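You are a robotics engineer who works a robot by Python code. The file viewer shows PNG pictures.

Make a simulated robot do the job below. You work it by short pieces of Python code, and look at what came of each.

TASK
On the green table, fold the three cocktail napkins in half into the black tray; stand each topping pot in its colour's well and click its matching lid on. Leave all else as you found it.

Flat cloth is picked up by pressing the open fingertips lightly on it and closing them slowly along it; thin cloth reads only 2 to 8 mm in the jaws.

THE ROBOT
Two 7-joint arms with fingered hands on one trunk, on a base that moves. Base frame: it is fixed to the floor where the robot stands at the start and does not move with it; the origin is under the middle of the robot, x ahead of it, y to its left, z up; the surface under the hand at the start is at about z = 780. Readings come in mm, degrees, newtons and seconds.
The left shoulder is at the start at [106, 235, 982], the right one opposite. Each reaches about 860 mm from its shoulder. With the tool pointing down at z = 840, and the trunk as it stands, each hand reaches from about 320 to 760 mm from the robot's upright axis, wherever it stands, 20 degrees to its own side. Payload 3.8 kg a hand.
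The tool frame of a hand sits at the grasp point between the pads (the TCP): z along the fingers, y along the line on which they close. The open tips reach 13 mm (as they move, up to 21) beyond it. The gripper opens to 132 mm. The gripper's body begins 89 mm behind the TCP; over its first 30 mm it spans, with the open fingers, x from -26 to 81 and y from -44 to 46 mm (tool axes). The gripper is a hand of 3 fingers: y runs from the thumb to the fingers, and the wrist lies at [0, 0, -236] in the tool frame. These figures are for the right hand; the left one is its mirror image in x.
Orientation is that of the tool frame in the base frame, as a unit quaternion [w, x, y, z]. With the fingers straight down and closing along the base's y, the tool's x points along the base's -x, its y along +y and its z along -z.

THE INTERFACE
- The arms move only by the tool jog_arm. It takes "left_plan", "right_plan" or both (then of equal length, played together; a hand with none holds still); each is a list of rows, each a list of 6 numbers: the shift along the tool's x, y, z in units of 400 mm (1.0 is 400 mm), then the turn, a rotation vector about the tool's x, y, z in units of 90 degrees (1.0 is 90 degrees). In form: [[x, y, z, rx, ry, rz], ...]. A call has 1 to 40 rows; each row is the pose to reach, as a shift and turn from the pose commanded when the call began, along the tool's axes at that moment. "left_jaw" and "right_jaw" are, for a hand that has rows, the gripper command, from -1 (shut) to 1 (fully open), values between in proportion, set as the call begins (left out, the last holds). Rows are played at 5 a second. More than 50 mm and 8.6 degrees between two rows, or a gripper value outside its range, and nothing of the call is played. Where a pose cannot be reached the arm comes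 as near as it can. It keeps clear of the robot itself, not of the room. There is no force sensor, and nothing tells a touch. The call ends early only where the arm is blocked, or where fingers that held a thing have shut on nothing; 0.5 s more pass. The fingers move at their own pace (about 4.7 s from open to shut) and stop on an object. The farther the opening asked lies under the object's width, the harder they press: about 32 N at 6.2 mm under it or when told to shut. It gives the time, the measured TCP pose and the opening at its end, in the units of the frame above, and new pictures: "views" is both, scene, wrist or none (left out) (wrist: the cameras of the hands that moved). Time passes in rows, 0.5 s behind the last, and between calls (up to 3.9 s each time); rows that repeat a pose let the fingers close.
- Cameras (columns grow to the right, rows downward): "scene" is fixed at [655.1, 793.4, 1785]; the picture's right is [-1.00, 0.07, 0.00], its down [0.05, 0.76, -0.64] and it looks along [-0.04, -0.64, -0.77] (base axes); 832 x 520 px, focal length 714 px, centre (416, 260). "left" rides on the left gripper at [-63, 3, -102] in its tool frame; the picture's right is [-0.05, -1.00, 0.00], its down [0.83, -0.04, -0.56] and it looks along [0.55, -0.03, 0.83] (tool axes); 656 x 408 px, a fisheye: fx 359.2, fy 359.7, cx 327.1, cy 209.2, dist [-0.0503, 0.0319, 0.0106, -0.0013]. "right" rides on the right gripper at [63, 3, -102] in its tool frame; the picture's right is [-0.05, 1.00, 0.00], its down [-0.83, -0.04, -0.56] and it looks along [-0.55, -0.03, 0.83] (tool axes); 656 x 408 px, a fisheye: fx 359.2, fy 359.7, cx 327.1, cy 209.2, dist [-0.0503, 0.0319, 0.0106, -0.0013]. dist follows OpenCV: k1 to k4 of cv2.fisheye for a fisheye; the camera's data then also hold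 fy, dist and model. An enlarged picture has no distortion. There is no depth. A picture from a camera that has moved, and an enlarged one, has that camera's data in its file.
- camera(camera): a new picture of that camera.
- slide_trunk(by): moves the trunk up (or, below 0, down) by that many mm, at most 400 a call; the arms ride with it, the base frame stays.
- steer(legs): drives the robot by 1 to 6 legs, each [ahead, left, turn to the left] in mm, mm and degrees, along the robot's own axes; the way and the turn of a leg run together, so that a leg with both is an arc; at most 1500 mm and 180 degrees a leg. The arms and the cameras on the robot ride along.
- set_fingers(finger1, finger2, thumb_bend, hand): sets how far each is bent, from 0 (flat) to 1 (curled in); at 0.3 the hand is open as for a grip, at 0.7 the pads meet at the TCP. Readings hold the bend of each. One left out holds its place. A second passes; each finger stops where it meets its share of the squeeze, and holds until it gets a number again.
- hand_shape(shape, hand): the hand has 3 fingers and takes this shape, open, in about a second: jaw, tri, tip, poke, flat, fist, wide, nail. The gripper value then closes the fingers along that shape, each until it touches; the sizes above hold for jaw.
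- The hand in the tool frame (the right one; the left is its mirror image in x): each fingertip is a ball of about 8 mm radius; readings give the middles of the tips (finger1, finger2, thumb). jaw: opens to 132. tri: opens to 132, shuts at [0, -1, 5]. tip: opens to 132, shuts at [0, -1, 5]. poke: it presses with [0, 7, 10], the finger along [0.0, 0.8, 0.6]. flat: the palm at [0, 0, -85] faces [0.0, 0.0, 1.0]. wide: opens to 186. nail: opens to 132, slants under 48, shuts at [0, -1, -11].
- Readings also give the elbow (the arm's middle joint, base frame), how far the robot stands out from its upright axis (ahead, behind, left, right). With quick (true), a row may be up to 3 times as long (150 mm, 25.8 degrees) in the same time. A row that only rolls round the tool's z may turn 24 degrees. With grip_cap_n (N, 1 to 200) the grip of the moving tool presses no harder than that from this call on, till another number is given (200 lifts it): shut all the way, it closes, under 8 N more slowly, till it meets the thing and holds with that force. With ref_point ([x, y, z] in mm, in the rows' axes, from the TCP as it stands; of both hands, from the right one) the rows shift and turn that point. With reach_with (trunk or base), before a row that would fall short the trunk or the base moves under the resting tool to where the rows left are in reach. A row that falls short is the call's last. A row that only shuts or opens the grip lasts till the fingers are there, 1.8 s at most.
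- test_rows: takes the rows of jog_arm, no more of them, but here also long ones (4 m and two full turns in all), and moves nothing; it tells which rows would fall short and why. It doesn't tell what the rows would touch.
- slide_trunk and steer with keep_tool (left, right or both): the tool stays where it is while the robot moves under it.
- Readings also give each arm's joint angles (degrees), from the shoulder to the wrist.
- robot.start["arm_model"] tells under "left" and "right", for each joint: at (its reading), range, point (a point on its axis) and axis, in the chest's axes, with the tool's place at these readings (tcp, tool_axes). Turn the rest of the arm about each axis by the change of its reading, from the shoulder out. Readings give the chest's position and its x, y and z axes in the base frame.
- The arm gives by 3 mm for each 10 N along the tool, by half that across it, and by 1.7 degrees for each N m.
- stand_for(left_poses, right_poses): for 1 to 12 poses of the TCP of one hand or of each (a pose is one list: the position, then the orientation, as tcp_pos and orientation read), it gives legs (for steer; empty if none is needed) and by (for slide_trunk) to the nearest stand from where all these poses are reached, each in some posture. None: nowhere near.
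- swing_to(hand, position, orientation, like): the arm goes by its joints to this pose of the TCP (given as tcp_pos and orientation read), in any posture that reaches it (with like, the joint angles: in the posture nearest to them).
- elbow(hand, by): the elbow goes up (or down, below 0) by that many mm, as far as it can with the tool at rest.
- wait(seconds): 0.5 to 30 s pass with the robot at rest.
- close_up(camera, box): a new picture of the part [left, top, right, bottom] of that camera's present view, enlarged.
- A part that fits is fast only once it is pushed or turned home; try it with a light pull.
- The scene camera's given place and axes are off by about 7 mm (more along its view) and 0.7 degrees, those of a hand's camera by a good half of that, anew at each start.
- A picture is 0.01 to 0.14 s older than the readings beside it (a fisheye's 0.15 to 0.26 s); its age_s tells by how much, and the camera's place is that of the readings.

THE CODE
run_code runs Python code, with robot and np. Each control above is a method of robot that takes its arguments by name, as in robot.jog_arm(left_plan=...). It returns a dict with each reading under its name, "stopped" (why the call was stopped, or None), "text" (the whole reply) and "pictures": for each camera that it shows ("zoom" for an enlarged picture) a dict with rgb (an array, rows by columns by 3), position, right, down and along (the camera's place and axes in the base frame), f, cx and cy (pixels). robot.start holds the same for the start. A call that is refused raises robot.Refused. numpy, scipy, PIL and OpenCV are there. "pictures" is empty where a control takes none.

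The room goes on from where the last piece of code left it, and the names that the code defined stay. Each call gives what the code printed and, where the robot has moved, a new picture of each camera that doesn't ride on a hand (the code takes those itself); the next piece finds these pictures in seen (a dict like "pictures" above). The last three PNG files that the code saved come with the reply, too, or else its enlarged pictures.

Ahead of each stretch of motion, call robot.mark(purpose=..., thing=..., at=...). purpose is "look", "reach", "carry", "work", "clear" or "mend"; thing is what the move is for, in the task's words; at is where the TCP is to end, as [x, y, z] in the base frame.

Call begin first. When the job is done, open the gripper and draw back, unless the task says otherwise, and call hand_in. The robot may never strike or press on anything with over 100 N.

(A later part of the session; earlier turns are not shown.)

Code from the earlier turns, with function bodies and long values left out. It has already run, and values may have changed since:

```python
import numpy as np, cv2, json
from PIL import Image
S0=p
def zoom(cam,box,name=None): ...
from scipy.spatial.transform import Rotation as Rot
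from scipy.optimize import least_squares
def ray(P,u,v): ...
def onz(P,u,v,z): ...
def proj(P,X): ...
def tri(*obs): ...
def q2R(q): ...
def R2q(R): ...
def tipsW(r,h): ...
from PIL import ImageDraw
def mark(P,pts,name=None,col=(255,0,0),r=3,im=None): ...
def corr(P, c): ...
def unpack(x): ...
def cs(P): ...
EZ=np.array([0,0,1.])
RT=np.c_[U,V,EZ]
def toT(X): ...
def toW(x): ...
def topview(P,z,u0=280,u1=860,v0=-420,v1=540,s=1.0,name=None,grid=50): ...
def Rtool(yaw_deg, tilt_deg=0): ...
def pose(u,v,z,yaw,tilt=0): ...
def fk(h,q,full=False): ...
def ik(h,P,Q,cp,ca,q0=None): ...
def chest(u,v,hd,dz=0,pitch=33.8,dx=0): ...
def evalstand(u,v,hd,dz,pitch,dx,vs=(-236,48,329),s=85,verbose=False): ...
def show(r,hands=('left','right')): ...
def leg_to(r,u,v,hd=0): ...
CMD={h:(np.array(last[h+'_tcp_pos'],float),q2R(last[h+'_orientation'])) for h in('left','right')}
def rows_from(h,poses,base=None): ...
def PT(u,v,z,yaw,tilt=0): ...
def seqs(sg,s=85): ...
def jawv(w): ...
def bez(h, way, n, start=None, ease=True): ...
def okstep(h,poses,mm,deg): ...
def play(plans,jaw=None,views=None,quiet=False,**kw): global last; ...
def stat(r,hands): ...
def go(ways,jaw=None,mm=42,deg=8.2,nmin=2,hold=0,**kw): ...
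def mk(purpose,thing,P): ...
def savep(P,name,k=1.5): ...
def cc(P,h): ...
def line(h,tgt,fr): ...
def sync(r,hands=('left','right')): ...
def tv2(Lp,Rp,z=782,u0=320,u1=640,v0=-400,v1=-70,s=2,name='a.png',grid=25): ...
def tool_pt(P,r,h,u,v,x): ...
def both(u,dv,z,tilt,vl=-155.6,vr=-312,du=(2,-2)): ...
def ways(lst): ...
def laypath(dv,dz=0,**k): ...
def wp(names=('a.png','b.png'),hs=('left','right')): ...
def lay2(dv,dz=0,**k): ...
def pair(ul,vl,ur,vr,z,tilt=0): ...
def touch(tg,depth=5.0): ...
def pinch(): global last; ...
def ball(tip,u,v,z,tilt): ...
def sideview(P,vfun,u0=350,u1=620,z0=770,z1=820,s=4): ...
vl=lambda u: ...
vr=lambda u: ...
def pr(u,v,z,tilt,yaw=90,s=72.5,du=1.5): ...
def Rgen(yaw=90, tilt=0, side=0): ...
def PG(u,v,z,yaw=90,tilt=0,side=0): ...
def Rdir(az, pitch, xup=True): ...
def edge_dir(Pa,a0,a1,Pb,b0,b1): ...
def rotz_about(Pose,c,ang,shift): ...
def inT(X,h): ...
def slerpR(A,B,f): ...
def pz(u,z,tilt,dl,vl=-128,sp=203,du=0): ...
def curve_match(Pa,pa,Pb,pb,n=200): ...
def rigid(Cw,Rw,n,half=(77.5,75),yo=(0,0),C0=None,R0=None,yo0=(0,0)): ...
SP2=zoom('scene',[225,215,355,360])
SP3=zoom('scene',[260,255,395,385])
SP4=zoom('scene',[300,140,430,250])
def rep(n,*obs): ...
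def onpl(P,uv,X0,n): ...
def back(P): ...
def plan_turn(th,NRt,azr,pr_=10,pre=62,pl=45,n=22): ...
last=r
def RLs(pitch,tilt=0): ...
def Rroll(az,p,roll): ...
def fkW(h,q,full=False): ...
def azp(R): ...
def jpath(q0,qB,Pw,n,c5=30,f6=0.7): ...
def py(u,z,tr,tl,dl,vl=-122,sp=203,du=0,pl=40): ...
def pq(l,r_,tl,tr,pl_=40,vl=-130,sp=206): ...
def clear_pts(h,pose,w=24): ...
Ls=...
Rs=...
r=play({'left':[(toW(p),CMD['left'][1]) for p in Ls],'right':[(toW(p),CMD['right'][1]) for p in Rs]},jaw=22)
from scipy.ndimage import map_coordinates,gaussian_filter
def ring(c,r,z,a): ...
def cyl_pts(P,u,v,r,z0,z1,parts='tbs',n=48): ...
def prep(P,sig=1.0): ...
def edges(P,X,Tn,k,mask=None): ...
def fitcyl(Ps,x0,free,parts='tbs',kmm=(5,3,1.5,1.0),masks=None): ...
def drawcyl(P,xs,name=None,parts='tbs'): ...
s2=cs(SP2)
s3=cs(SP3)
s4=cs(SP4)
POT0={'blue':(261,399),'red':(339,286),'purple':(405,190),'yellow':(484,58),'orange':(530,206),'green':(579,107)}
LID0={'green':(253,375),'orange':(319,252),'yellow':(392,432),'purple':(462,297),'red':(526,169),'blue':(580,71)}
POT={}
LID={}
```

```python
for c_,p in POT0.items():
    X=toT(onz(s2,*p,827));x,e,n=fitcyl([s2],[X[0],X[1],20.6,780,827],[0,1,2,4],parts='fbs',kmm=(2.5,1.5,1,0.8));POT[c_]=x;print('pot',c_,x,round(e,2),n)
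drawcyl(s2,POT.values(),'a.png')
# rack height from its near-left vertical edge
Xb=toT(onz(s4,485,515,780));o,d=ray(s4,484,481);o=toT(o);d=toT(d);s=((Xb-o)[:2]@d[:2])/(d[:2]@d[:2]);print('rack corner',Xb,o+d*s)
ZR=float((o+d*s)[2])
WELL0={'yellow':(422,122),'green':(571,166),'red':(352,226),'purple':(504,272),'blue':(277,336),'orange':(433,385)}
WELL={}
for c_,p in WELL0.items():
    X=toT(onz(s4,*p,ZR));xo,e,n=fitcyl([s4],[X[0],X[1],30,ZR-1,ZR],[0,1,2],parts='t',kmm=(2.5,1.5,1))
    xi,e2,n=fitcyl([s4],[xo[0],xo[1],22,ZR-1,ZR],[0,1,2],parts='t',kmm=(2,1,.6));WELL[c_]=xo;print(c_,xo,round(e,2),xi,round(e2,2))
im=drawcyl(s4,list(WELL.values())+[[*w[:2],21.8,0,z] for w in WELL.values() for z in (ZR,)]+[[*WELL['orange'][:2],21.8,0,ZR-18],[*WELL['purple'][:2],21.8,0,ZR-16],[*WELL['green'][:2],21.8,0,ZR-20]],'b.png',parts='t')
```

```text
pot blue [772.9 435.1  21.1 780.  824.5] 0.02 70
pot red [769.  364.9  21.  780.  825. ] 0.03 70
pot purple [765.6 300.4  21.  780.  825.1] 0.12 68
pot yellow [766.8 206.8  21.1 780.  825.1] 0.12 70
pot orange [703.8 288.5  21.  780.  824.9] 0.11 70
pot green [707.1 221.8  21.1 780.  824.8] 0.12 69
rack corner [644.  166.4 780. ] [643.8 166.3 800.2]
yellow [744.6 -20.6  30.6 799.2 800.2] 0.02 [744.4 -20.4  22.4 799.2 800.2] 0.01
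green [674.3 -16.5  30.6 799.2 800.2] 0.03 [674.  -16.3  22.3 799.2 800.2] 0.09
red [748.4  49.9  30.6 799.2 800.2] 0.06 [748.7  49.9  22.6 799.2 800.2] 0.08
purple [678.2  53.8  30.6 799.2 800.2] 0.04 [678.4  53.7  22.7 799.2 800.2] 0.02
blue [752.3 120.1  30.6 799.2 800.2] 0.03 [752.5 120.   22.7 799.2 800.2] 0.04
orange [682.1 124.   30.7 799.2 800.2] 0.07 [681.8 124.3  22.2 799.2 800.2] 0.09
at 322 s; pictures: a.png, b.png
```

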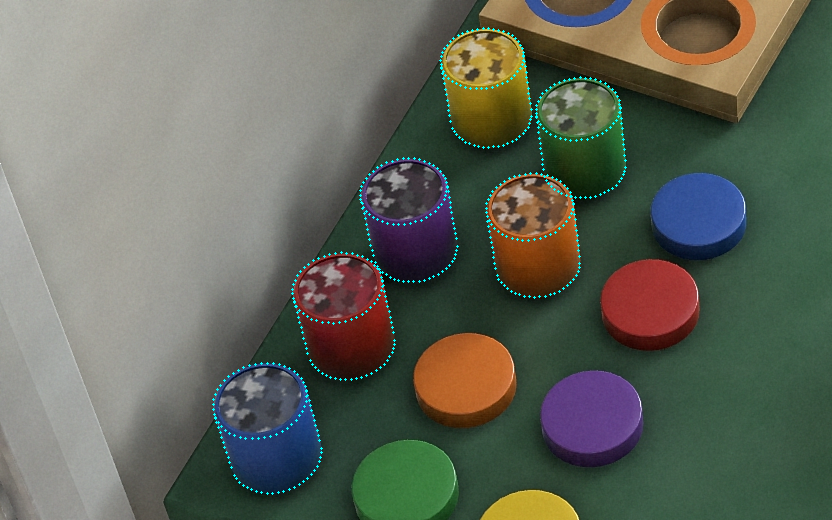

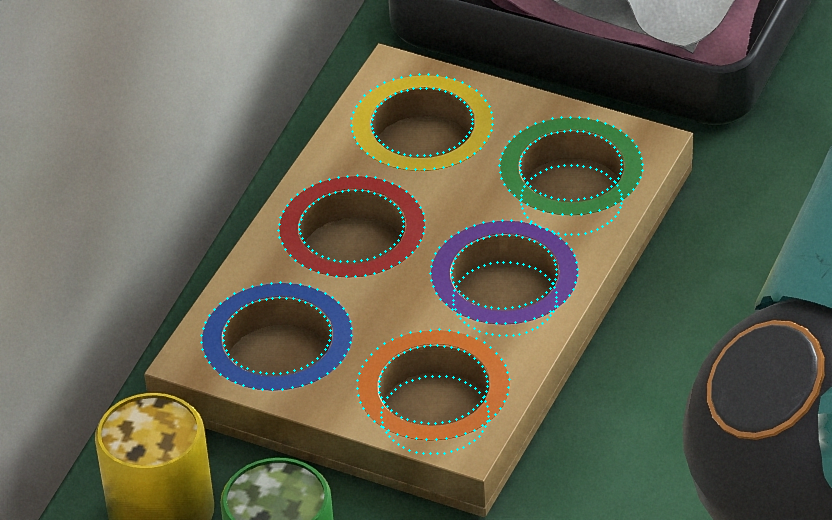

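```python
def PD(u,v,z,az,p=90): return (toW([u,v,z]),Rdir(az,p,True))
def tpath(h,poses,step=40,deg=8,start=None):
    out=[];cur=start or CMD[h]
    for p in poses:
        n=int(max(1,np.ceil(np.linalg.norm(p[0]-cur[0])/step),np.ceil(np.degrees(Rot.from_matrix(p[1]@cur[1].T).magnitude())/deg)))
        out+=bez(h,[p],n,start=cur,ease=False);cur=p
    return out
cp=np.array(last['chest position']);ca=np.array(last['chest axes']).T
qi=np.array([110,45,-80,80,90,-80,-20.])
for nm,D,z,az,p in [('pot',POT,820,0,78),('well',WELL,825,-25,78),('lid',LID,795,0,90),('lidwell',WELL,838,-45,90),('lidwell hi',WELL,880,-45,90)]:
    for c_,x in D.items():
        q,e,m=ik('left',*PD(x[0],x[1],z,az,p),cp,ca,qi);print(nm,c_,np.round(q),round(e,1),round(m),np.round(toT(fkW('left',q,True)[2][3])))
t=robot.test_rows(left_plan=rows_from('left',[PD(640,100,920,-20,60),PD(770,435,870,0,78),PD(770,435,820,0,78),PD(752,120,825,-25,78),PD(745,-20,825,-25,78),PD(705,435,795,0,90),PD(745,-20,880,-45,90),PD(745,-20,825,-45,90)]));print(t['text'][:500])
```

```text
pot blue [ 96.  73. -74.  59.  94. -71. -81.] 0.0 44 [ 427.  448. 1087.]
pot red [ 99.  72. -77.  70.  92. -70. -68.] 0.0 45 [ 434.  441. 1095.]
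pot purple [102.  68. -80.  76.  89. -70. -58.] 0.0 45 [ 449.  424. 1099.]
pot yellow [107.  59. -83.  78.  87. -71. -46.] 0.0 44 [ 479.  380. 1101.]
pot orange [101.  77. -80.  95.  86. -69. -47.] 0.0 46 [ 416.  458. 1112.]
pot green [105.  69. -83.  96.  84. -70. -38.] 0.0 45 [ 447.  425. 1112.]
well yellow [114.  34. -84.  68.  88. -72. -54.] 0.0 43 [ 523.  238. 1096.]
well green [115.  41. -86.  90.  85. -71. -39.] 0.0 44 [ 518.  276. 1110.]
well red [112.  44. -83.  76.  88. -71. -58.] 0.0 44 [ 513.  297. 1099.]
well purple [112.  52. -85.  96.  85. -70. -44.] 0.0 45 [ 500.  336. 1111.]
well blue [109.  53. -82.  79.  89. -70. -64.] 0.0 45 [ 496.  348. 1100.]
well orange [108.  62. -83. 100.  85. -70. -51.] 0.0 44 [ 474.  389. 1111.]
lid green [ 97.  76. -82.  66. 100. -76. -79.] 0.0 39 [ 414.  460. 1097.]
lid orange [100.  74. -84.  74.  99. -76. -68.] 0.0 39 [ 426.  449. 1102.]
lid yellow [ 91.  88. -79.  85.  99. -73. -73.] 0.0 42 [ 358.  499. 1114.]
lid purple [ 96.  85. -82.  93.  96. -73. -60.] 0.0 42 [ 378.  487. 1115.]
lid red [101.  79. -85.  98.  94. -73. -48.] 0.0 42 [ 406.  465. 1115.]
lid blue [104.  73. -87. 101.  93. -74. -39.] 0.0 41 [ 434.  440. 1114.]
lidwell yellow [119.  23. -89.  46. 103. -82. -88.] 0.0 33 [ 521.  175. 1107.]
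lidwell green [120.  35. -90.  75. 101. -79. -71.] 0.0 36 [ 521.  235. 1128.]
lidwell red [117.  35. -90.  57. 102. -81. -89.] 0.0 34 [ 522.  241. 1115.]
lidwell purple [118.  45. -90.  82. 100. -78. -74.] 0.0 37 [ 511.  295. 1132.]
lidwell blue [116.  44. -90.  62. 102. -80. -93.] 0.0 35 [ 513.  294. 1119.]
lidwell orange [116.  55. -90.  87. 100. -78. -80.] 0.0 37 [ 493.  348. 1134.]
lidwell hi yellow [123.  24. -90.  46. 106. -85. -89.] 0.0 30 [ 519.  174. 1133.]
lidwell hi green [124.  36. -90.  75. 105. -81. -71.] 0.0 34 [ 517.  235. 1155.]
lidwell hi red [122.  36. -91.  57. 106. -84. -90.] 0.0 31 [ 519.  240. 1141.]
lidwell hi purple [123.  47. -91.  82. 104. -80. -75.] 0.0 35 [ 507.  295. 1159.]
lidwell hi blue [120.  46. -92.  62. 106. -83. -94.] 0.0 32 [ 510.  293. 1145.]
lidwell hi orange [121.  56. -91.  87. 104. -80. -80.] 0.0 35 [ 488.  348. 1160.]
every row is in reach
left fingertips at the last pose, as now bent (base frame): [[655.0, -302.0, 820.0], [663.0, -325.0, 820.0], [696.0, -298.0, 821.0]]
at 322 s; pictures: scene
```

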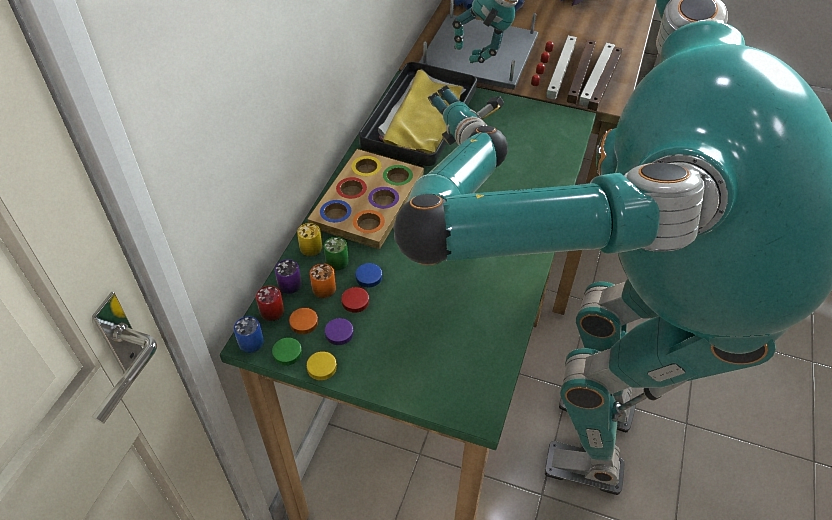

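```python
Rp0=robot.camera(camera='right')['pictures']['right'];Lp0=robot.camera(camera='left')['pictures']['left']
def synth(P0,h,pose,ref):
    Rr=q2R(ref[h+'_orientation']);p0=np.array(ref[h+'_tcp_pos']);D=pose[1]@Rr.T
    Q={k:v for k,v in P0.items() if k!='lab'};Q['position']=pose[0]+D@(np.array(P0['position'])-p0)
    for k in('right','down','along'): Q[k]=D@np.array(P0[k])
    return Q
REF0=last
for pos,tl,sd in [((629,-335,908),26,0),((640,-300,920),24,-20),((660,-280,900),22,-30),((660,-260,900),22,-35)]:
    pose=(toW(pos),Rgen(90,tl,sd));Q=synth(Rp0,'right',pose,REF0)
    print(pos,tl,sd,'z',np.round((RT.T@pose[1])[:,2],2),'cam',toT(Q['position']),[np.round(proj(Q,toW([w[0],w[1],815]))[0]).tolist() for w in WELL.values()])
    print('   ',robot.test_rows(right_plan=rows_from('right',[pose]))['text'][:80])
```

```text
(629, -335, 908) 26 0 z [ 0.4 -0.  -0.9] cam [ 582.2 -397.2  998.8] [[290.0, 361.0], [343.0, 383.0], [295.0, 385.0], [341.0, 405.0], [298.0, 405.0], [340.0, 422.0]]
    every row is in reach
right fingertips at the last pose, as now bent (base frame
(640, -300, 920) 24 -20 z [ 0.4  0.3 -0.9] cam [ 596.4 -390.1  985.5] [[325.0, 261.0], [381.0, 276.0], [332.0, 285.0], [381.0, 299.0], [338.0, 303.0], [381.0, 316.0]]
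    every row is in reach
right fingertips at the last pose, as now bent (base frame
(660, -280, 900) 22 -30 z [ 0.4  0.5 -0.8] cam [ 619.7 -380.8  950.2] [[335.0, 231.0], [396.0, 244.0], [344.0, 252.0], [396.0, 264.0], [350.0, 268.0], [396.0, 279.0]]
    every row is in reach
right fingertips at the last pose, as now bent (base frame
(660, -260, 900) 22 -35 z [ 0.4  0.5 -0.8] cam [ 619.7 -364.8  941.2] [[335.0, 203.0], [399.0, 216.0], [345.0, 225.0], [400.0, 236.0], [353.0, 241.0], [401.0, 251.0]]
    every row is in reach
right fingertips at the last pose, as now bent (base frame
at 322 s; pictures: scene
```

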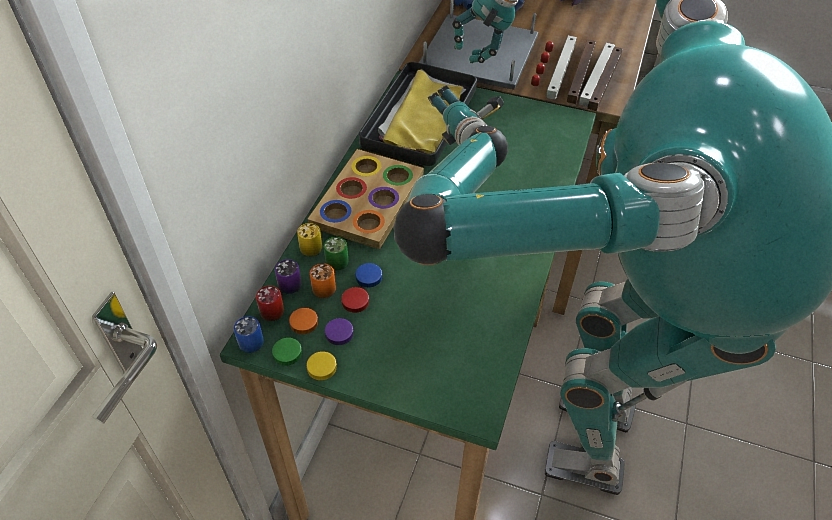

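```python
PP=78
def potpose(c,z,az=0): 
    R=Rdir(az,PP,True);return (toW([c[0],c[1],z])-R[:,2]*5-R[:,1]*0.8,R)   # z = height of the pad centres
pre=potpose(POT['blue'],856)
wl=[(toW([660,130,925]),slerpR(CMD['left'][1],pre[1],.7)),(toW([752,400,888]),pre[1]),pre]
wr=[(toW([650,-290,918]),Rgen(90,24,-20))]
for n in range(12,40):
    pL=bez('left',wl,n)
    if okstep('left',pL,46,8.4): break
pR=bez('right',wr,n)
t=robot.test_rows(left_plan=rows_from('left',pL),right_plan=rows_from('right',pR));print(n,t['text'].split('\nleft fing')[0][:400])
if t['text'].startswith('every'):
    mk('reach','blue topping pot',potpose(POT['blue'],814)[0])
    r=play({'left':pL,'right':pR},jaw={'left':58,'right':100});print(toT(r['left_elbow']),toT(r['right_elbow']))
    if r['stopped']: sync(r)
    Lp,Rp=wp()
```

```text
22 every row is in reach
t326.8 left T [770.5 435.7 859.5] err [-1.4 -0.3 -1.4] ang [ 0.   0.2 -0.1] w 57.1 tips [[-12.1, 36.5, 4.7], [12.5, 36.7, 4.9], [0.0, -38.2, 4.0]] q [122.6, 72.9, -118.5, 59.9, -59.3, 60.1, 93.7]
t326.8 right T [ 650.6 -289.9  917.7] err [ 0.6  0.1 -0.3] ang [ 0.1  0.  -0. ] w 99.4 tips [[11.6, 57.4, 6.0], [-12.8, 56.5, 5.2], [-0.1, -59.0, 4.7]] q [109.7, 98.1, -84.7, 117.5, 97.2, -49.2, -131.1]
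[ 433.4  427.7 1167.9] [ 320.1 -543.4 1167. ]
at 327 s; pictures: scene, a.png, b.png
```

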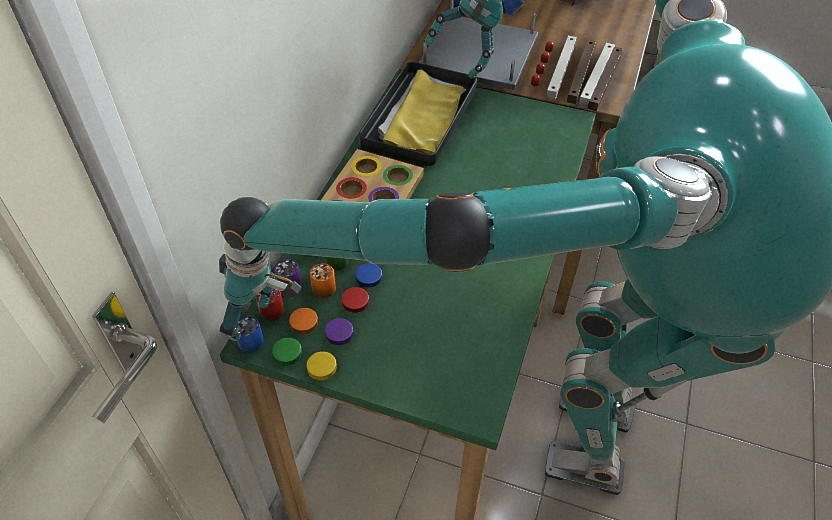

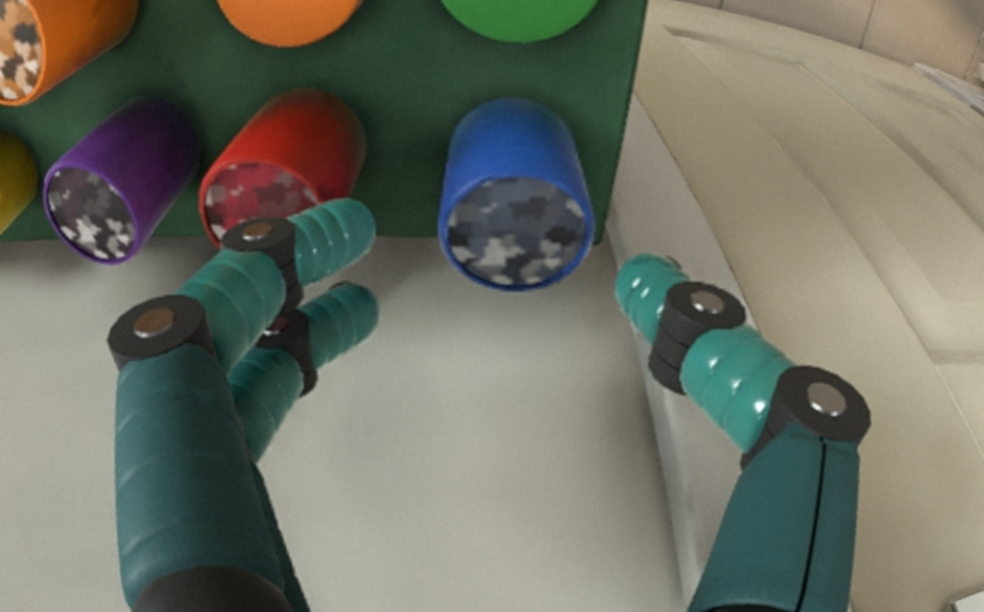

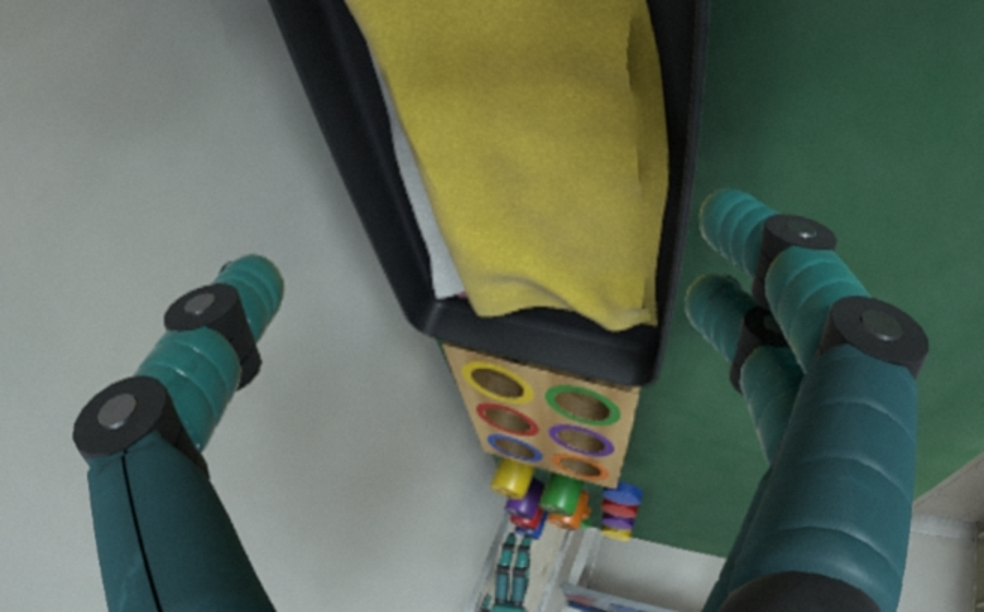

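```python
def fitobj(Ps,c0,r,h,parts='fbs',kmm=(6,4,2,1,0.7),free=(0,1,2),masks=None):
    # upright cylinder of known size; c = (u,v,z of its bottom)
    c=np.array(c0,float);free=list(free)
    for km in kmm:
        obs=[]
        for i,P in enumerate(Ps):
            sc=P['f']/np.linalg.norm(toW(c+[0,0,h])-P['position']);pa=parts if isinstance(parts,str) else parts[i]
            X,Tn=cyl_pts(P,c[0],c[1],r,c[2],c[2]+h,parts=pa);e,nn,ok=edges(P,X,Tn,max(2.0,km*sc),masks[i] if masks else None);obs.append((P,sc,X,e,nn,ok))
        def f(y):
            d=np.zeros(3);d[free]=y;dW=toW(d)
            return np.concatenate([(((proj(P,X+dW)-e)*nn).sum(1)/sc)[ok] for P,sc,X,e,nn,ok in obs])
        s=least_squares(f,np.zeros(len(free)),loss='cauchy',f_scale=0.2*km+0.05);c[free]+=s.x
    return c,round(float(np.median(abs(s.fun))),2),len(s.fun)
def drawtips(im,P,r,h):
    d=ImageDraw.Draw(im)
    for T_ in tipsW(r,h):
        v=T_-P['position'];v/=np.linalg.norm(v);a=np.cross(v,[0,0,1.]);a/=np.linalg.norm(a);b=np.cross(v,a);t=np.linspace(0,2*np.pi,30)
        for q in proj(P,T_+8*(np.outer(np.cos(t),a)+np.outer(np.sin(t),b))): d.ellipse([q[0]-1,q[1]-1,q[0]+1,q[1]+1],outline=(255,255,0))
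    return im
def lz(X,half=110,cam='left',P=None):
    P=P or cc(robot.camera(camera=cam)['pictures'][cam],cam[0]);q=proj(P,X)[0];q=np.clip(q,[half,half],[656-half,408-half])
    return cc(zoom(cam,[int(q[0]-half),int(q[1]-half),int(q[0]+half),int(q[1]+half)]),cam[0])
RP,HP,RLd,HL=21.05,45.0,23.8,11.5
lp=cc(Lp,'l')
for c_ in('blue','red','purple'):
    c,e,n=fitobj([lp],[*POT[c_][:2],780],RP,HP);print(c_,c,e,n,c-[*POT[c_][:2],780])
zl=lz(toW([*POT['blue'][:2],825]),120,P=lp);c,e,n=fitobj([zl],[*POT['blue'][:2],780],RP,HP);print('zoom',c,e,n)
drawtips(drawcyl(zl,[[c[0],c[1],RP,c[2],c[2]+HP]]),zl,last,'left').save('a.png')
```

```text
blue [784.5 443.4 762.5] 0.12 58 [ 11.6   8.3 -17.5]
red [779.6 363.1 767.2] 0.11 58 [ 10.6  -1.8 -12.8]
purple [768.6 306.9 781.2] 0.14 69 [3.  6.5 1.2]
zoom [775.9 445.1 780.6] 0.11 64
at 327 s; pictures: a.png
```

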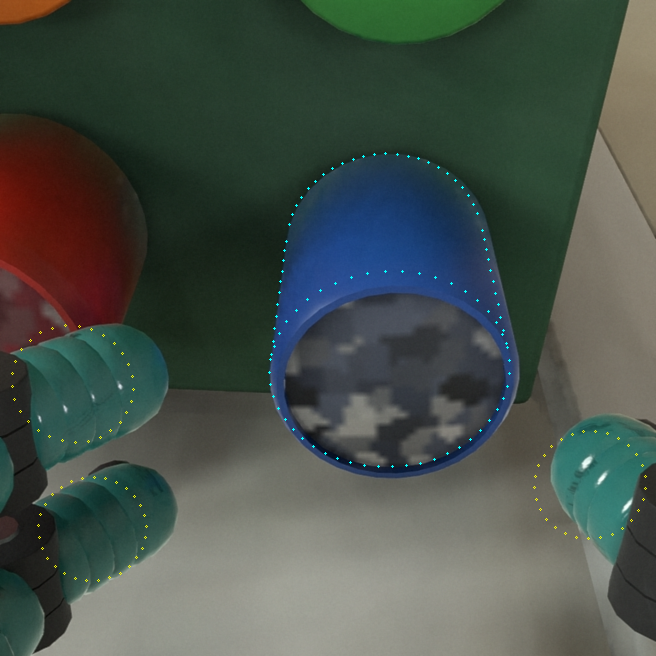

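```python
def model(P,c,kind,parts=None):
    r,h=(RP,HP) if kind=='pot' else (RLd,HL)
    X,Tn=cyl_pts(P,c[0],c[1],r,c[2],c[2]+h,parts=parts or ('fbs' if kind=='pot' else 'tbs'))
    if kind=='pot':
        o=toT(P['position']);a=np.arctan2(o[1]-c[1],o[0]-c[0])+np.linspace(-1.1,1.1,16)
        X=np.vstack([X,ring(c,RIN,c[2]+h,a)]);Tn=np.vstack([Tn,ring(c,RIN,c[2]+h,a+.01)])
    return X,Tn
def gscore(P,X,Tn,D,sig):
    L=cv2.GaussianBlur(prep(P),(0,0),sig);gx=cv2.Sobel(L,cv2.CV_32F,1,0,ksize=3)/8;gy=cv2.Sobel(L,cv2.CV_32F,0,1,ksize=3)/8
    p=proj(P,X);t=proj(P,Tn)-p;t/=np.linalg.norm(t,axis=1)[:,None]+1e-9;nn=np.c_[-t[:,1],t[:,0]]
    Q=proj(P,(X[None]+toW(D)[:,None,:]).reshape(-1,3)).reshape(len(D),len(X),2).astype(np.float32)
    out=np.zeros(len(D))
    for i in range(0,len(D),20000):
        q=Q[i:i+20000]
        a=cv2.remap(gx,q[...,0],q[...,1],cv2.INTER_LINEAR,borderValue=0);b=cv2.remap(gy,q[...,0],q[...,1],cv2.INTER_LINEAR,borderValue=0)
        g=np.linalg.norm(a*nn[None,:,0,None]+b*nn[None,:,1,None],axis=2)*sig
        out[i:i+20000]=np.sqrt(np.minimum(g,12)).mean(1)
    return out
def locate(P,c0,kind,R=(10,10,8),parts=None,mask=None,verbose=False):
    c=np.array(c0,float);sc=P['f']/np.linalg.norm(toW(c+[0,0,10])-P['position'])
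    st=0.8;g=[np.arange(-x,x+.01,st) if x else np.zeros(1) for x in R];D=np.stack(np.meshgrid(*g,indexing='ij'),-1).reshape(-1,3)
    X,Tn=model(P,c,kind,parts)
    if mask is not None: k=mask(proj(P,X));X,Tn=X[k],Tn[k]
    s=gscore(P,X,Tn,D,max(0.8,0.45*sc));c+=D[s.argmax()];free=[i for i in range(3) if R[i]]
    for km in (0.9,0.7):
        X,Tn=model(P,c,kind,parts);e,nn,ok=edges(P,X,Tn,max(2.0,km*sc),mask)
        def f(y):
            d=np.zeros(3);d[free]=y;return (((proj(P,X+toW(d))-e)*nn).sum(1)/sc)[ok]
        q=least_squares(f,np.zeros(len(free)),loss='cauchy',f_scale=0.2);c[free]+=q.x
    return c,round(float(np.median(abs(q.fun))),2),f'{ok.sum()}/{len(ok)}'
def drawm(P,items,im=None):
    im=im or Image.fromarray(P['rgb']);d=ImageDraw.Draw(im)
    for c,kind in items:
        for q in proj(P,model(P,c,kind)[0]): d.ellipse([q[0]-1,q[1]-1,q[0]+1,q[1]+1],outline=(0,255,255))
    return im
RIN=19.4
c,e,n=locate(zl,[*POT['blue'][:2],780],'pot');print(c,e,n)
drawm(zl,[(c,'pot')]).save('a.png')
for c_ in('blue','red','purple'):
    c,e,n=locate(lp,[*POT[c_][:2],780],'pot');print(c_,c,e,n,c-[*POT[c_][:2],780])
Zt=zoom('left',[180,110,480,270],'b.png')
```

```text
[773.5 445.5 786. ] 0.1 84/86
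blue [773.5 445.1 785.4] 0.11 84/86 [ 0.6 10.   5.4]
red [770.2 374.3 786. ] 0.15 73/86 [1.2 9.4 6. ]
purple [768.7 306.  783.7] 0.17 78/86 [3.1 5.6 3.7]
at 327 s; pictures: a.png, b.png
```

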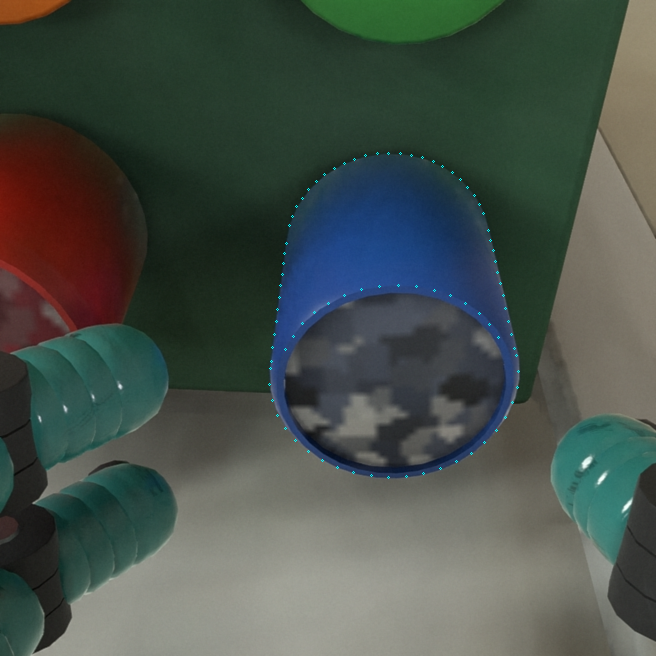

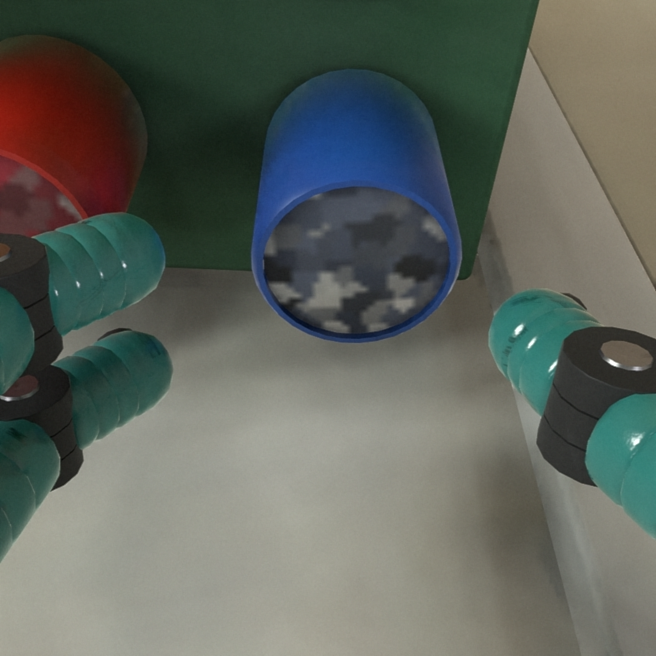

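```python
zt=cc(Zt,'l');Rl=q2R(last['left_orientation']);pl_=np.array(last['left_tcp_pos'])
obs={0:[(135,214),(148,222),(160,238),(165,258),(161,280),(150,295)],1:[(143,332),(156,338),(168,353),(172,370),(168,388),(158,401)],2:[(530,289),(512,296),(495,312),(488,335),(492,355)]}
# refine the clicked points along the radial direction
cen={0:(118,260),1:(128,372),2:(535,336)};O={}
Lb=prep(zt)
for k,ps in obs.items():
    o=[]
    for p in ps:
        p=np.array(p,float);n=p-cen[k];n/=np.linalg.norm(n);s=np.arange(-4,4.01,.25);Q=p+np.outer(s,n)
        V=np.stack([map_coordinates(Lb[...,i],[Q[:,1],Q[:,0]],order=1) for i in range(3)],-1);g=np.linalg.norm(V[4:]-V[:-4],axis=1);o.append(p+n*s[2:-2][g.argmax()])
    O[k]=o
for nm,tp in [('nominal',np.array([[-12,37,5],[12,37,5],[0,-38,4.]])),('told',np.array(last['left_fingertips']))]:
  for rfix in (None,8.0,8.5):
    def f(x):
        res=[]
        for k in O:
            Cc=pl_+Rl@tp[k]
            for p in O[k]:
                o,d=ray(zt,*p);o=o+Rl@x[:3];res.append(np.linalg.norm(np.cross(Cc-o,d))-(rfix or x[3]))
        return res
    s=least_squares(f,[0,3,0,8.5]);print(nm,rfix,np.round(s.x,2),round(float(np.std(s.fun)),2))
```

```text
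nominal None [-1.2  3.8 -6.3  8.1] 0.31
nominal 8.0 [-1.4  3.9 -6.7  8.5] 0.31
nominal 8.5 [-0.3  3.7 -4.4  8.5] 0.33
told None [-1.4  3.6 -7.3  7.8] 0.3
told 8.0 [-1.1  3.6 -6.6  8.5] 0.31
told 8.5 [-0.1  3.4 -4.3  8.5] 0.37
at 327 s; pictures: none, as the robot has not moved
```

```python
DL=np.array([0.,3.6,0.])
def L2(P,r=None):
    r=r or last;Q={k:v for k,v in P.items()};Q['position']=np.array(P['position'])+q2R(r['left_orientation'])@DL;return Q
def lpic(): return L2(cc(robot.camera(camera='left')['pictures']['left'],'l'))
def lzoom(X,half=110,P=None): return L2(lz(X,half,'left',P))
def offs(h='left'): return np.array(last[h+'_tcp_pos'])-CMD[h][0]
c,e,n=locate(L2(zl),[773,442,786],'pot',R=(4,4,4));print(c,e,n)
g=potpose(c,c[2]+33.5);g=(g[0]-offs(),g[1])
mk('reach','blue topping pot',g[0])
r=play({'left':bez('left',[(g[0]+EZ*22,g[1]),g],5)})
zl=lzoom(toW(c+[0,0,30]),130);c1,e,n=locate(zl,c,'pot',R=(4,4,4));print(c1,e,n,inT(toW(c1+[0,0,33.5]),'left'))
drawtips(drawm(zl,[(c1,'pot')]),zl,last,'left').save('a.png')
```

```text
[773.4 441.9 786. ] 0.1 85/86
t328.3 left T [772.  441.9 824.5] err [-1.8 -1.  -1.2] ang [-0.2  0.  -0. ] w 57.0 tips [[-11.4, 36.4, 5.2], [12.5, 36.7, 4.9], [0.0, -38.2, 4.0]] q [117.6, 71.4, -117.4, 57.7, -58.1, 56.8, 91.8]
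[772.3 441.3 788.3] 0.07 82/86 [-0.2  0.6  2.7]
at 328 s; pictures: scene, a.png
```

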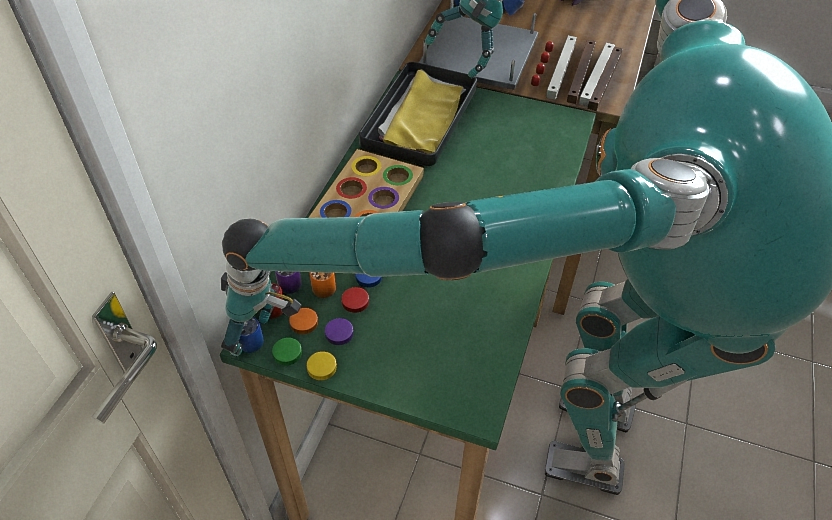

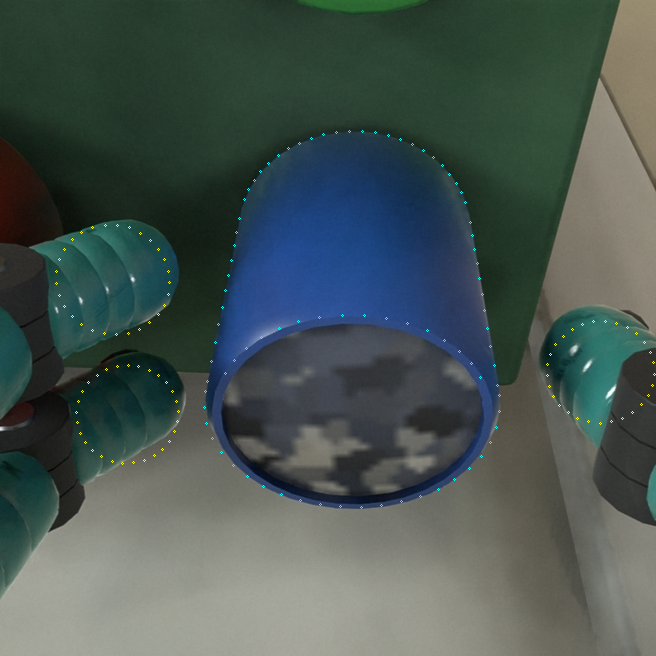

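```python
r=play({'left':[CMD['left']]*2},jaw={'left':0},grip_cap_n=15)
if r['stopped']: sync(r,['left'])
zl=lzoom(toW(c+[0,0,30]),130);c2,e,n=locate(zl,c1,'pot',R=(4,4,4));print(c2,e,n,inT(toW(c2+[0,0,33.5]),'left'))
drawtips(drawm(zl,[(c2,'pot')]),zl,last,'left').save('a.png')
Zs=zoom('scene',[215,300,285,370],'b.png')
```

```text
t330.2 left T [772.2 442.2 824.4] err [-1.6 -0.7 -1.3] ang [-0.2  0.  -0. ] w 34.8 tips [[-11.2, 26.7, 4.5], [11.7, 26.0, 4.4], [-0.2, -24.7, 3.4]] q [117.6, 71.4, -117.4, 57.7, -58.1, 56.7, 91.9]
[773.  441.1 787.7] 0.11 78/86 [0.1 1.1 3.3]
at 330 s; pictures: scene, a.png, b.png
```

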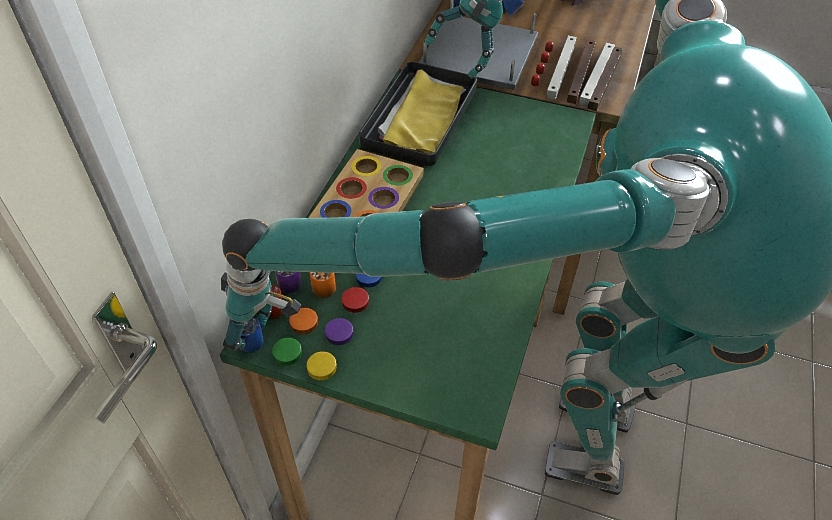

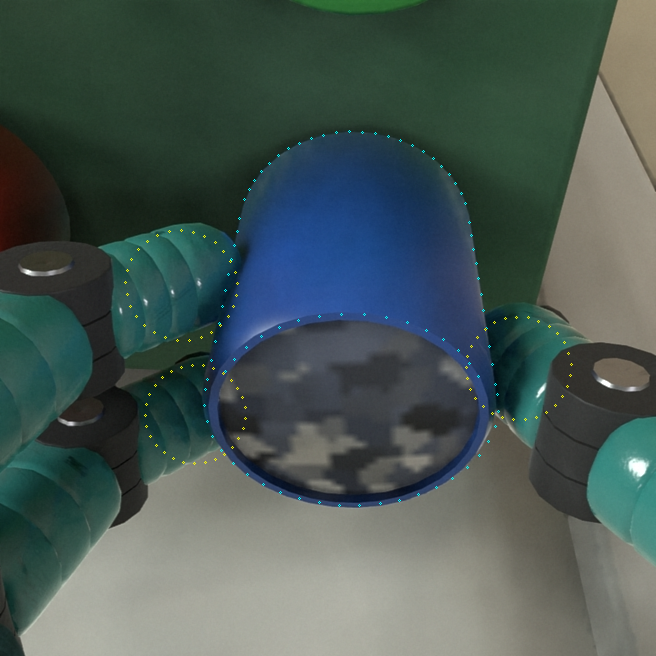

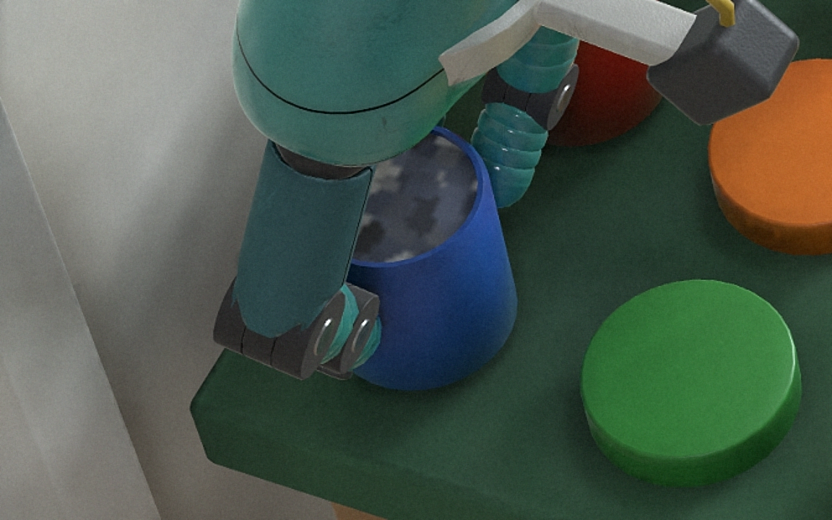

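```python
def held_pose(ctool,target,R):
    # pose that puts the held thing's base centre (ctool, in tool axes) at target (table frame)
    return (toW(target)-R@ctool,R)
def tool_of(c): return q2R(last['left_orientation']).T@(toW(c)-np.array(last['left_tcp_pos']))
CT=tool_of(c2);print(CT)
AZW=-25;RW=Rdir(AZW,PP,True)
OFFW=np.array([0.5,5.0,6.5])
def carry_pot(col,hover=10,n=None):
    w=WELL[col];tg=np.array([w[0],w[1],800.2])+OFFW
    c0=toT(CMD['left'][0]+CMD['left'][1]@CT);R0=CMD['left'][1];d=tg[:2]-c0[:2];L_=np.linalg.norm(d);d/=L_
    end=held_pose(CT,tg+[0,0,hover],RW)
    way=[held_pose(CT,c0+[0,0,36],R0),held_pose(CT,[*(c0[:2]+d*min(25,L_*.2)),c0[2]+64],slerpR(R0,RW,.1)),held_pose(CT,[*(tg[:2]-d*min(25,L_*.2)),c0[2]+66],slerpR(R0,RW,.9)),held_pose(CT,tg+[0,0,hover+20],RW),end]
    mk('carry',col+' topping pot',end[0]-EZ*24)
    return go({'left':way},mm=38)
r=carry_pot('blue');print(toT(r['left_elbow']))
Lp,Rp=wp()
```

```text
[-6.8  1.  36.1]
t333.7 left T [750.4 125.6 852.6] err [-2.1 -0.8 -0.9] ang [-0.   0.2 -0.3] w 34.6 tips [[-11.2, 26.7, 4.5], [12.4, 24.7, 5.6], [-0.2, -24.7, 3.4]] q [131.9, 52.0, -117.0, 80.3, -65.8, 53.6, 110.6]
[ 489.2  317.7 1197. ]
at 334 s; pictures: scene, a.png, b.png
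```

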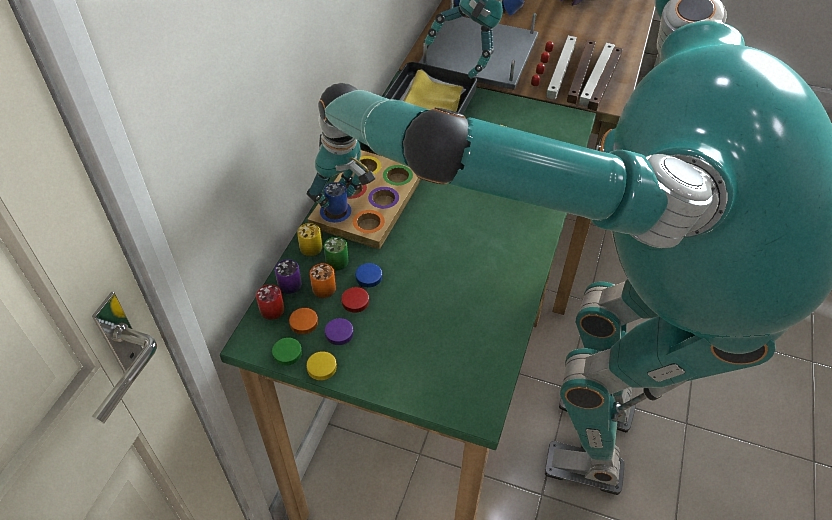

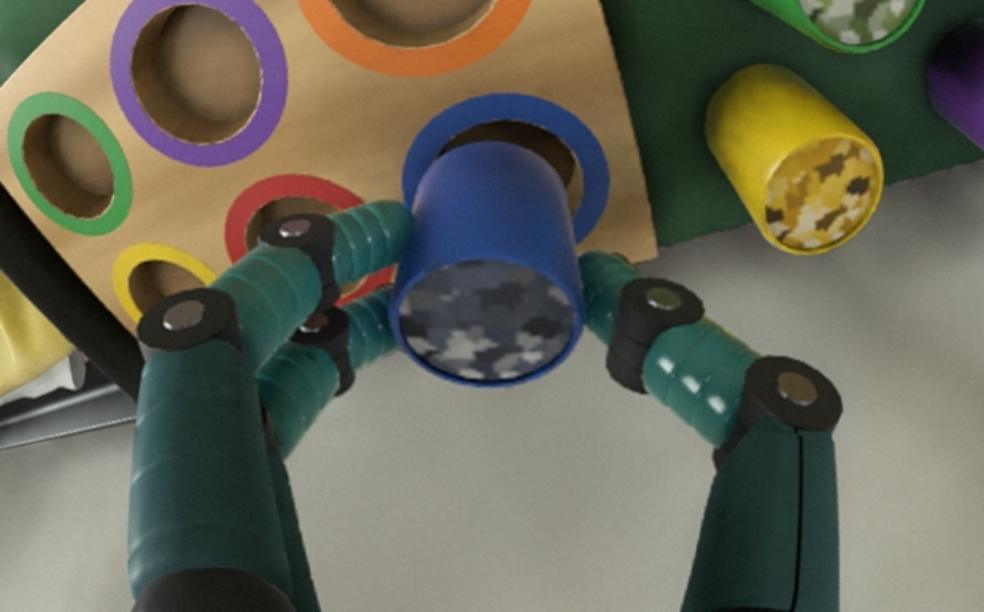

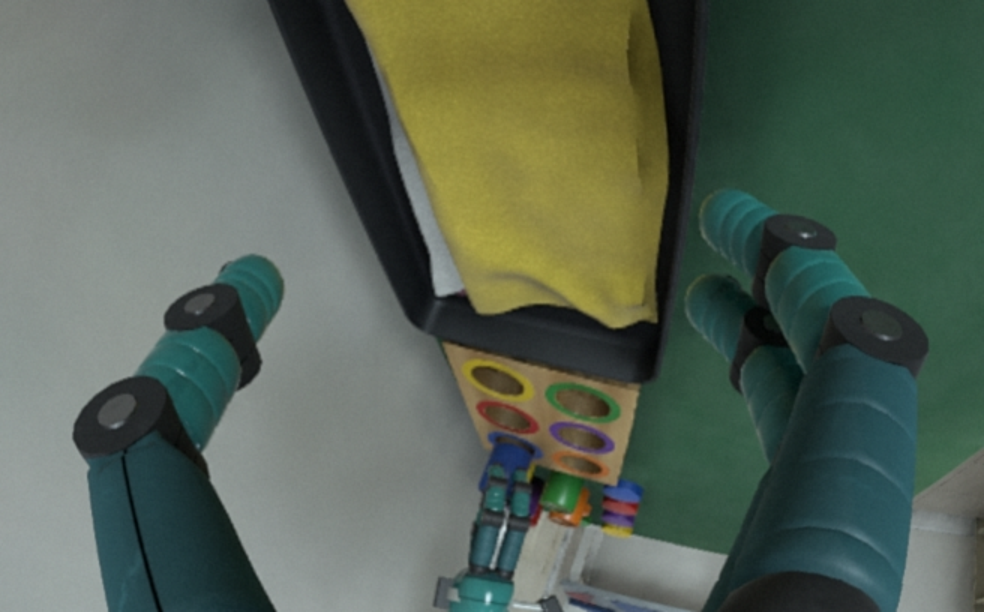

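```python
ZR=800.2
def ringpts(cols,n=36,rs=(30.6,22.6)):
    X=[];Tn=[];a=np.linspace(0,2*np.pi,n,endpoint=False)
    for c_ in cols:
        for r_ in rs: X.append(ring(WELL[c_],r_,ZR,a));Tn.append(ring(WELL[c_],r_,ZR,a+.01))
    return np.vstack(X),np.vstack(Tn)
def inimg(P,X,m=3):
    p=proj(P,X);H,W_=P['rgb'].shape[:2];return (p[:,0]>m)&(p[:,1]>m)&(p[:,0]<W_-m)&(p[:,1]<H-m)&((X-P['position'])@P['along']>0)
def occl(P,X,cyls):
    # true where the sight line to X passes through one of the upright cylinders (u,v,r,z0,z1)
    o=toT(P['position']);Xt=toT(X);hid=np.zeros(len(X),bool)
    for u,v,r_,z0,z1 in cyls:
        for z in np.arange(z0,z1+.1,3.):
            s=(z-o[2])/(Xt[:,2]-o[2]);q=o+(Xt-o)*s[:,None];hid|=(np.hypot(q[:,0]-u,q[:,1]-v)<r_)&(s<0.995)&(s>0)
    return hid
def align(P,cols=None,R=(8,8,8),cyls=(),d0=(0,0,0)):
    X,Tn=ringpts(cols or list(WELL));d=np.array(d0,float);k=inimg(P,X+toW(d))&~occl(P,X+toW(d),cyls);X,Tn=X[k],Tn[k]
    sc=P['f']/np.linalg.norm(X.mean(0)-P['position'])
    g=[np.arange(-x,x+.01,1.0) if x else np.zeros(1) for x in R];D=np.stack(np.meshgrid(*g,indexing='ij'),-1).reshape(-1,3)
    d+=D[gscore(P,X+toW(d),Tn+toW(d),D,max(.8,.5*sc)).argmax()];free=[i for i in range(3) if R[i]]
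    for km in (1.2,.8,.8):
        e,nn,ok=edges(P,X+toW(d),Tn+toW(d),max(2.,km*sc))
        def f(y):
            dd=d.copy();dd[free]+=y;return (((proj(P,X+toW(dd))-e)*nn).sum(1)/sc)[ok]
        q=least_squares(f,np.zeros(len(free)),loss='cauchy',f_scale=.2);d[free]+=q.x
    Q=dict(P);Q['position']=np.array(P['position'])-toW(d)
    return Q,d,round(float(np.median(abs(q.fun))),2)
def joint(Ps,c0,kind,parts=None,kms=(1.5,1.0,.7)):
    c=np.array(c0,float)
    for km in kms:
        obs=[]
        for i,P in enumerate(Ps):
            sc=P['f']/np.linalg.norm(toW(c)-P['position']);X,Tn=model(P,c,kind,parts[i] if parts else None);obs.append((P,sc,X,*edges(P,X,Tn,max(2.,km*sc))))
        def f(y): return np.concatenate([(((proj(P,X+toW(y))-e)*nn).sum(1)/sc)[ok] for P,sc,X,e,nn,ok in obs])
        q=least_squares(f,np.zeros(3),loss='cauchy',f_scale=.2);c+=q.x
    return c,round(float(np.median(abs(q.fun))),2)
def szoom(X,hw=34):
    q=proj(cs(S0),X)[0];return cs(zoom('scene',[int(q[0]-hw*1.6),int(q[1]-hw),int(q[0]+hw*1.6),int(q[1]+hw)]))
def rzoom(X,hw=50):
    q=proj(cc(Rp,'r'),X)[0];return cc(zoom('right',[int(q[0]-hw),int(q[1]-hw),int(q[0]+hw),int(q[1]+hw)]),'r')
def drawr(P,im,cols=None):
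    d=ImageDraw.Draw(im)
    for q in proj(P,ringpts(cols or list(WELL))[0]): d.ellipse([q[0]-.6,q[1]-.6,q[0]+.6,q[1]+.6],outline=(255,255,255))
    return im
col='blue';w=np.array([*WELL[col][:2],ZR])
cT=toT(np.array(last['left_tcp_pos'])+q2R(last['left_orientation'])@CT)
pc=[(cT[0],cT[1],23,cT[2],cT[2]+46)]
lf=lpic();_,d1,e=align(lf,cyls=pc,d0=OFFW);print('left full',d1,e)
zl=lzoom(toW(cT+[0,0,10]),150);cl,e,n=locate(zl,cT,'pot',R=(3,3,3));print('pot in left',cl,e,n,cl-cT)
zl2,dl,e=align(zl,cyls=pc,d0=d1,R=(3,3,3));print('left zoom',dl,e,' offset by left',cl-dl-w)
c0=cl-dl;pc2=[(c0[0],c0[1],23,c0[2],c0[2]+46)]
zs,ds,e=align(szoom(toW(w+[-15,-20,10]),42),cyls=pc2,R=(3,3,0));print('scene',ds,e)
zr,dr,e=align(rzoom(toW(w+[-25,-50,10]),60),cyls=pc2,R=(10,12,0));print('right',dr,e)
for nm,Ps in [('L+S',[zl2,zs]),('L+R',[zl2,zr]),('S+R',[zs,zr]),('all',[zl2,zs,zr])]:
    cj,e=joint(Ps,c0,'pot');print(nm,cj-w,e)
for P,n in((zl2,'a.png'),(zs,'b.png'),(zr,'c.png')): drawr(P,drawm(P,[(cj,'pot')])).save(n)
```

```text
left full [-0.3  7.4  4.9] 0.11
pot in left [750.  124.1 816.3] 0.08 78/86 [-0.6 -0.2  0.5]
left zoom [-0.4  7.8  5.5] 0.14  offset by left [-1.9 -3.8 10.6]
scene [-0.1  0.1  0. ] 0.08
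right [10.2  8.9  0. ] 0.25
L+S [-1.8 -3.8 10.3] 0.14
L+R [-1.8 -3.8 10.4] 0.12
S+R [-1.9 -3.4  9.9] 0.17
all [-1.8 -3.8 10.2] 0.13
at 334 s; pictures: a.png, b.png, c.png
```

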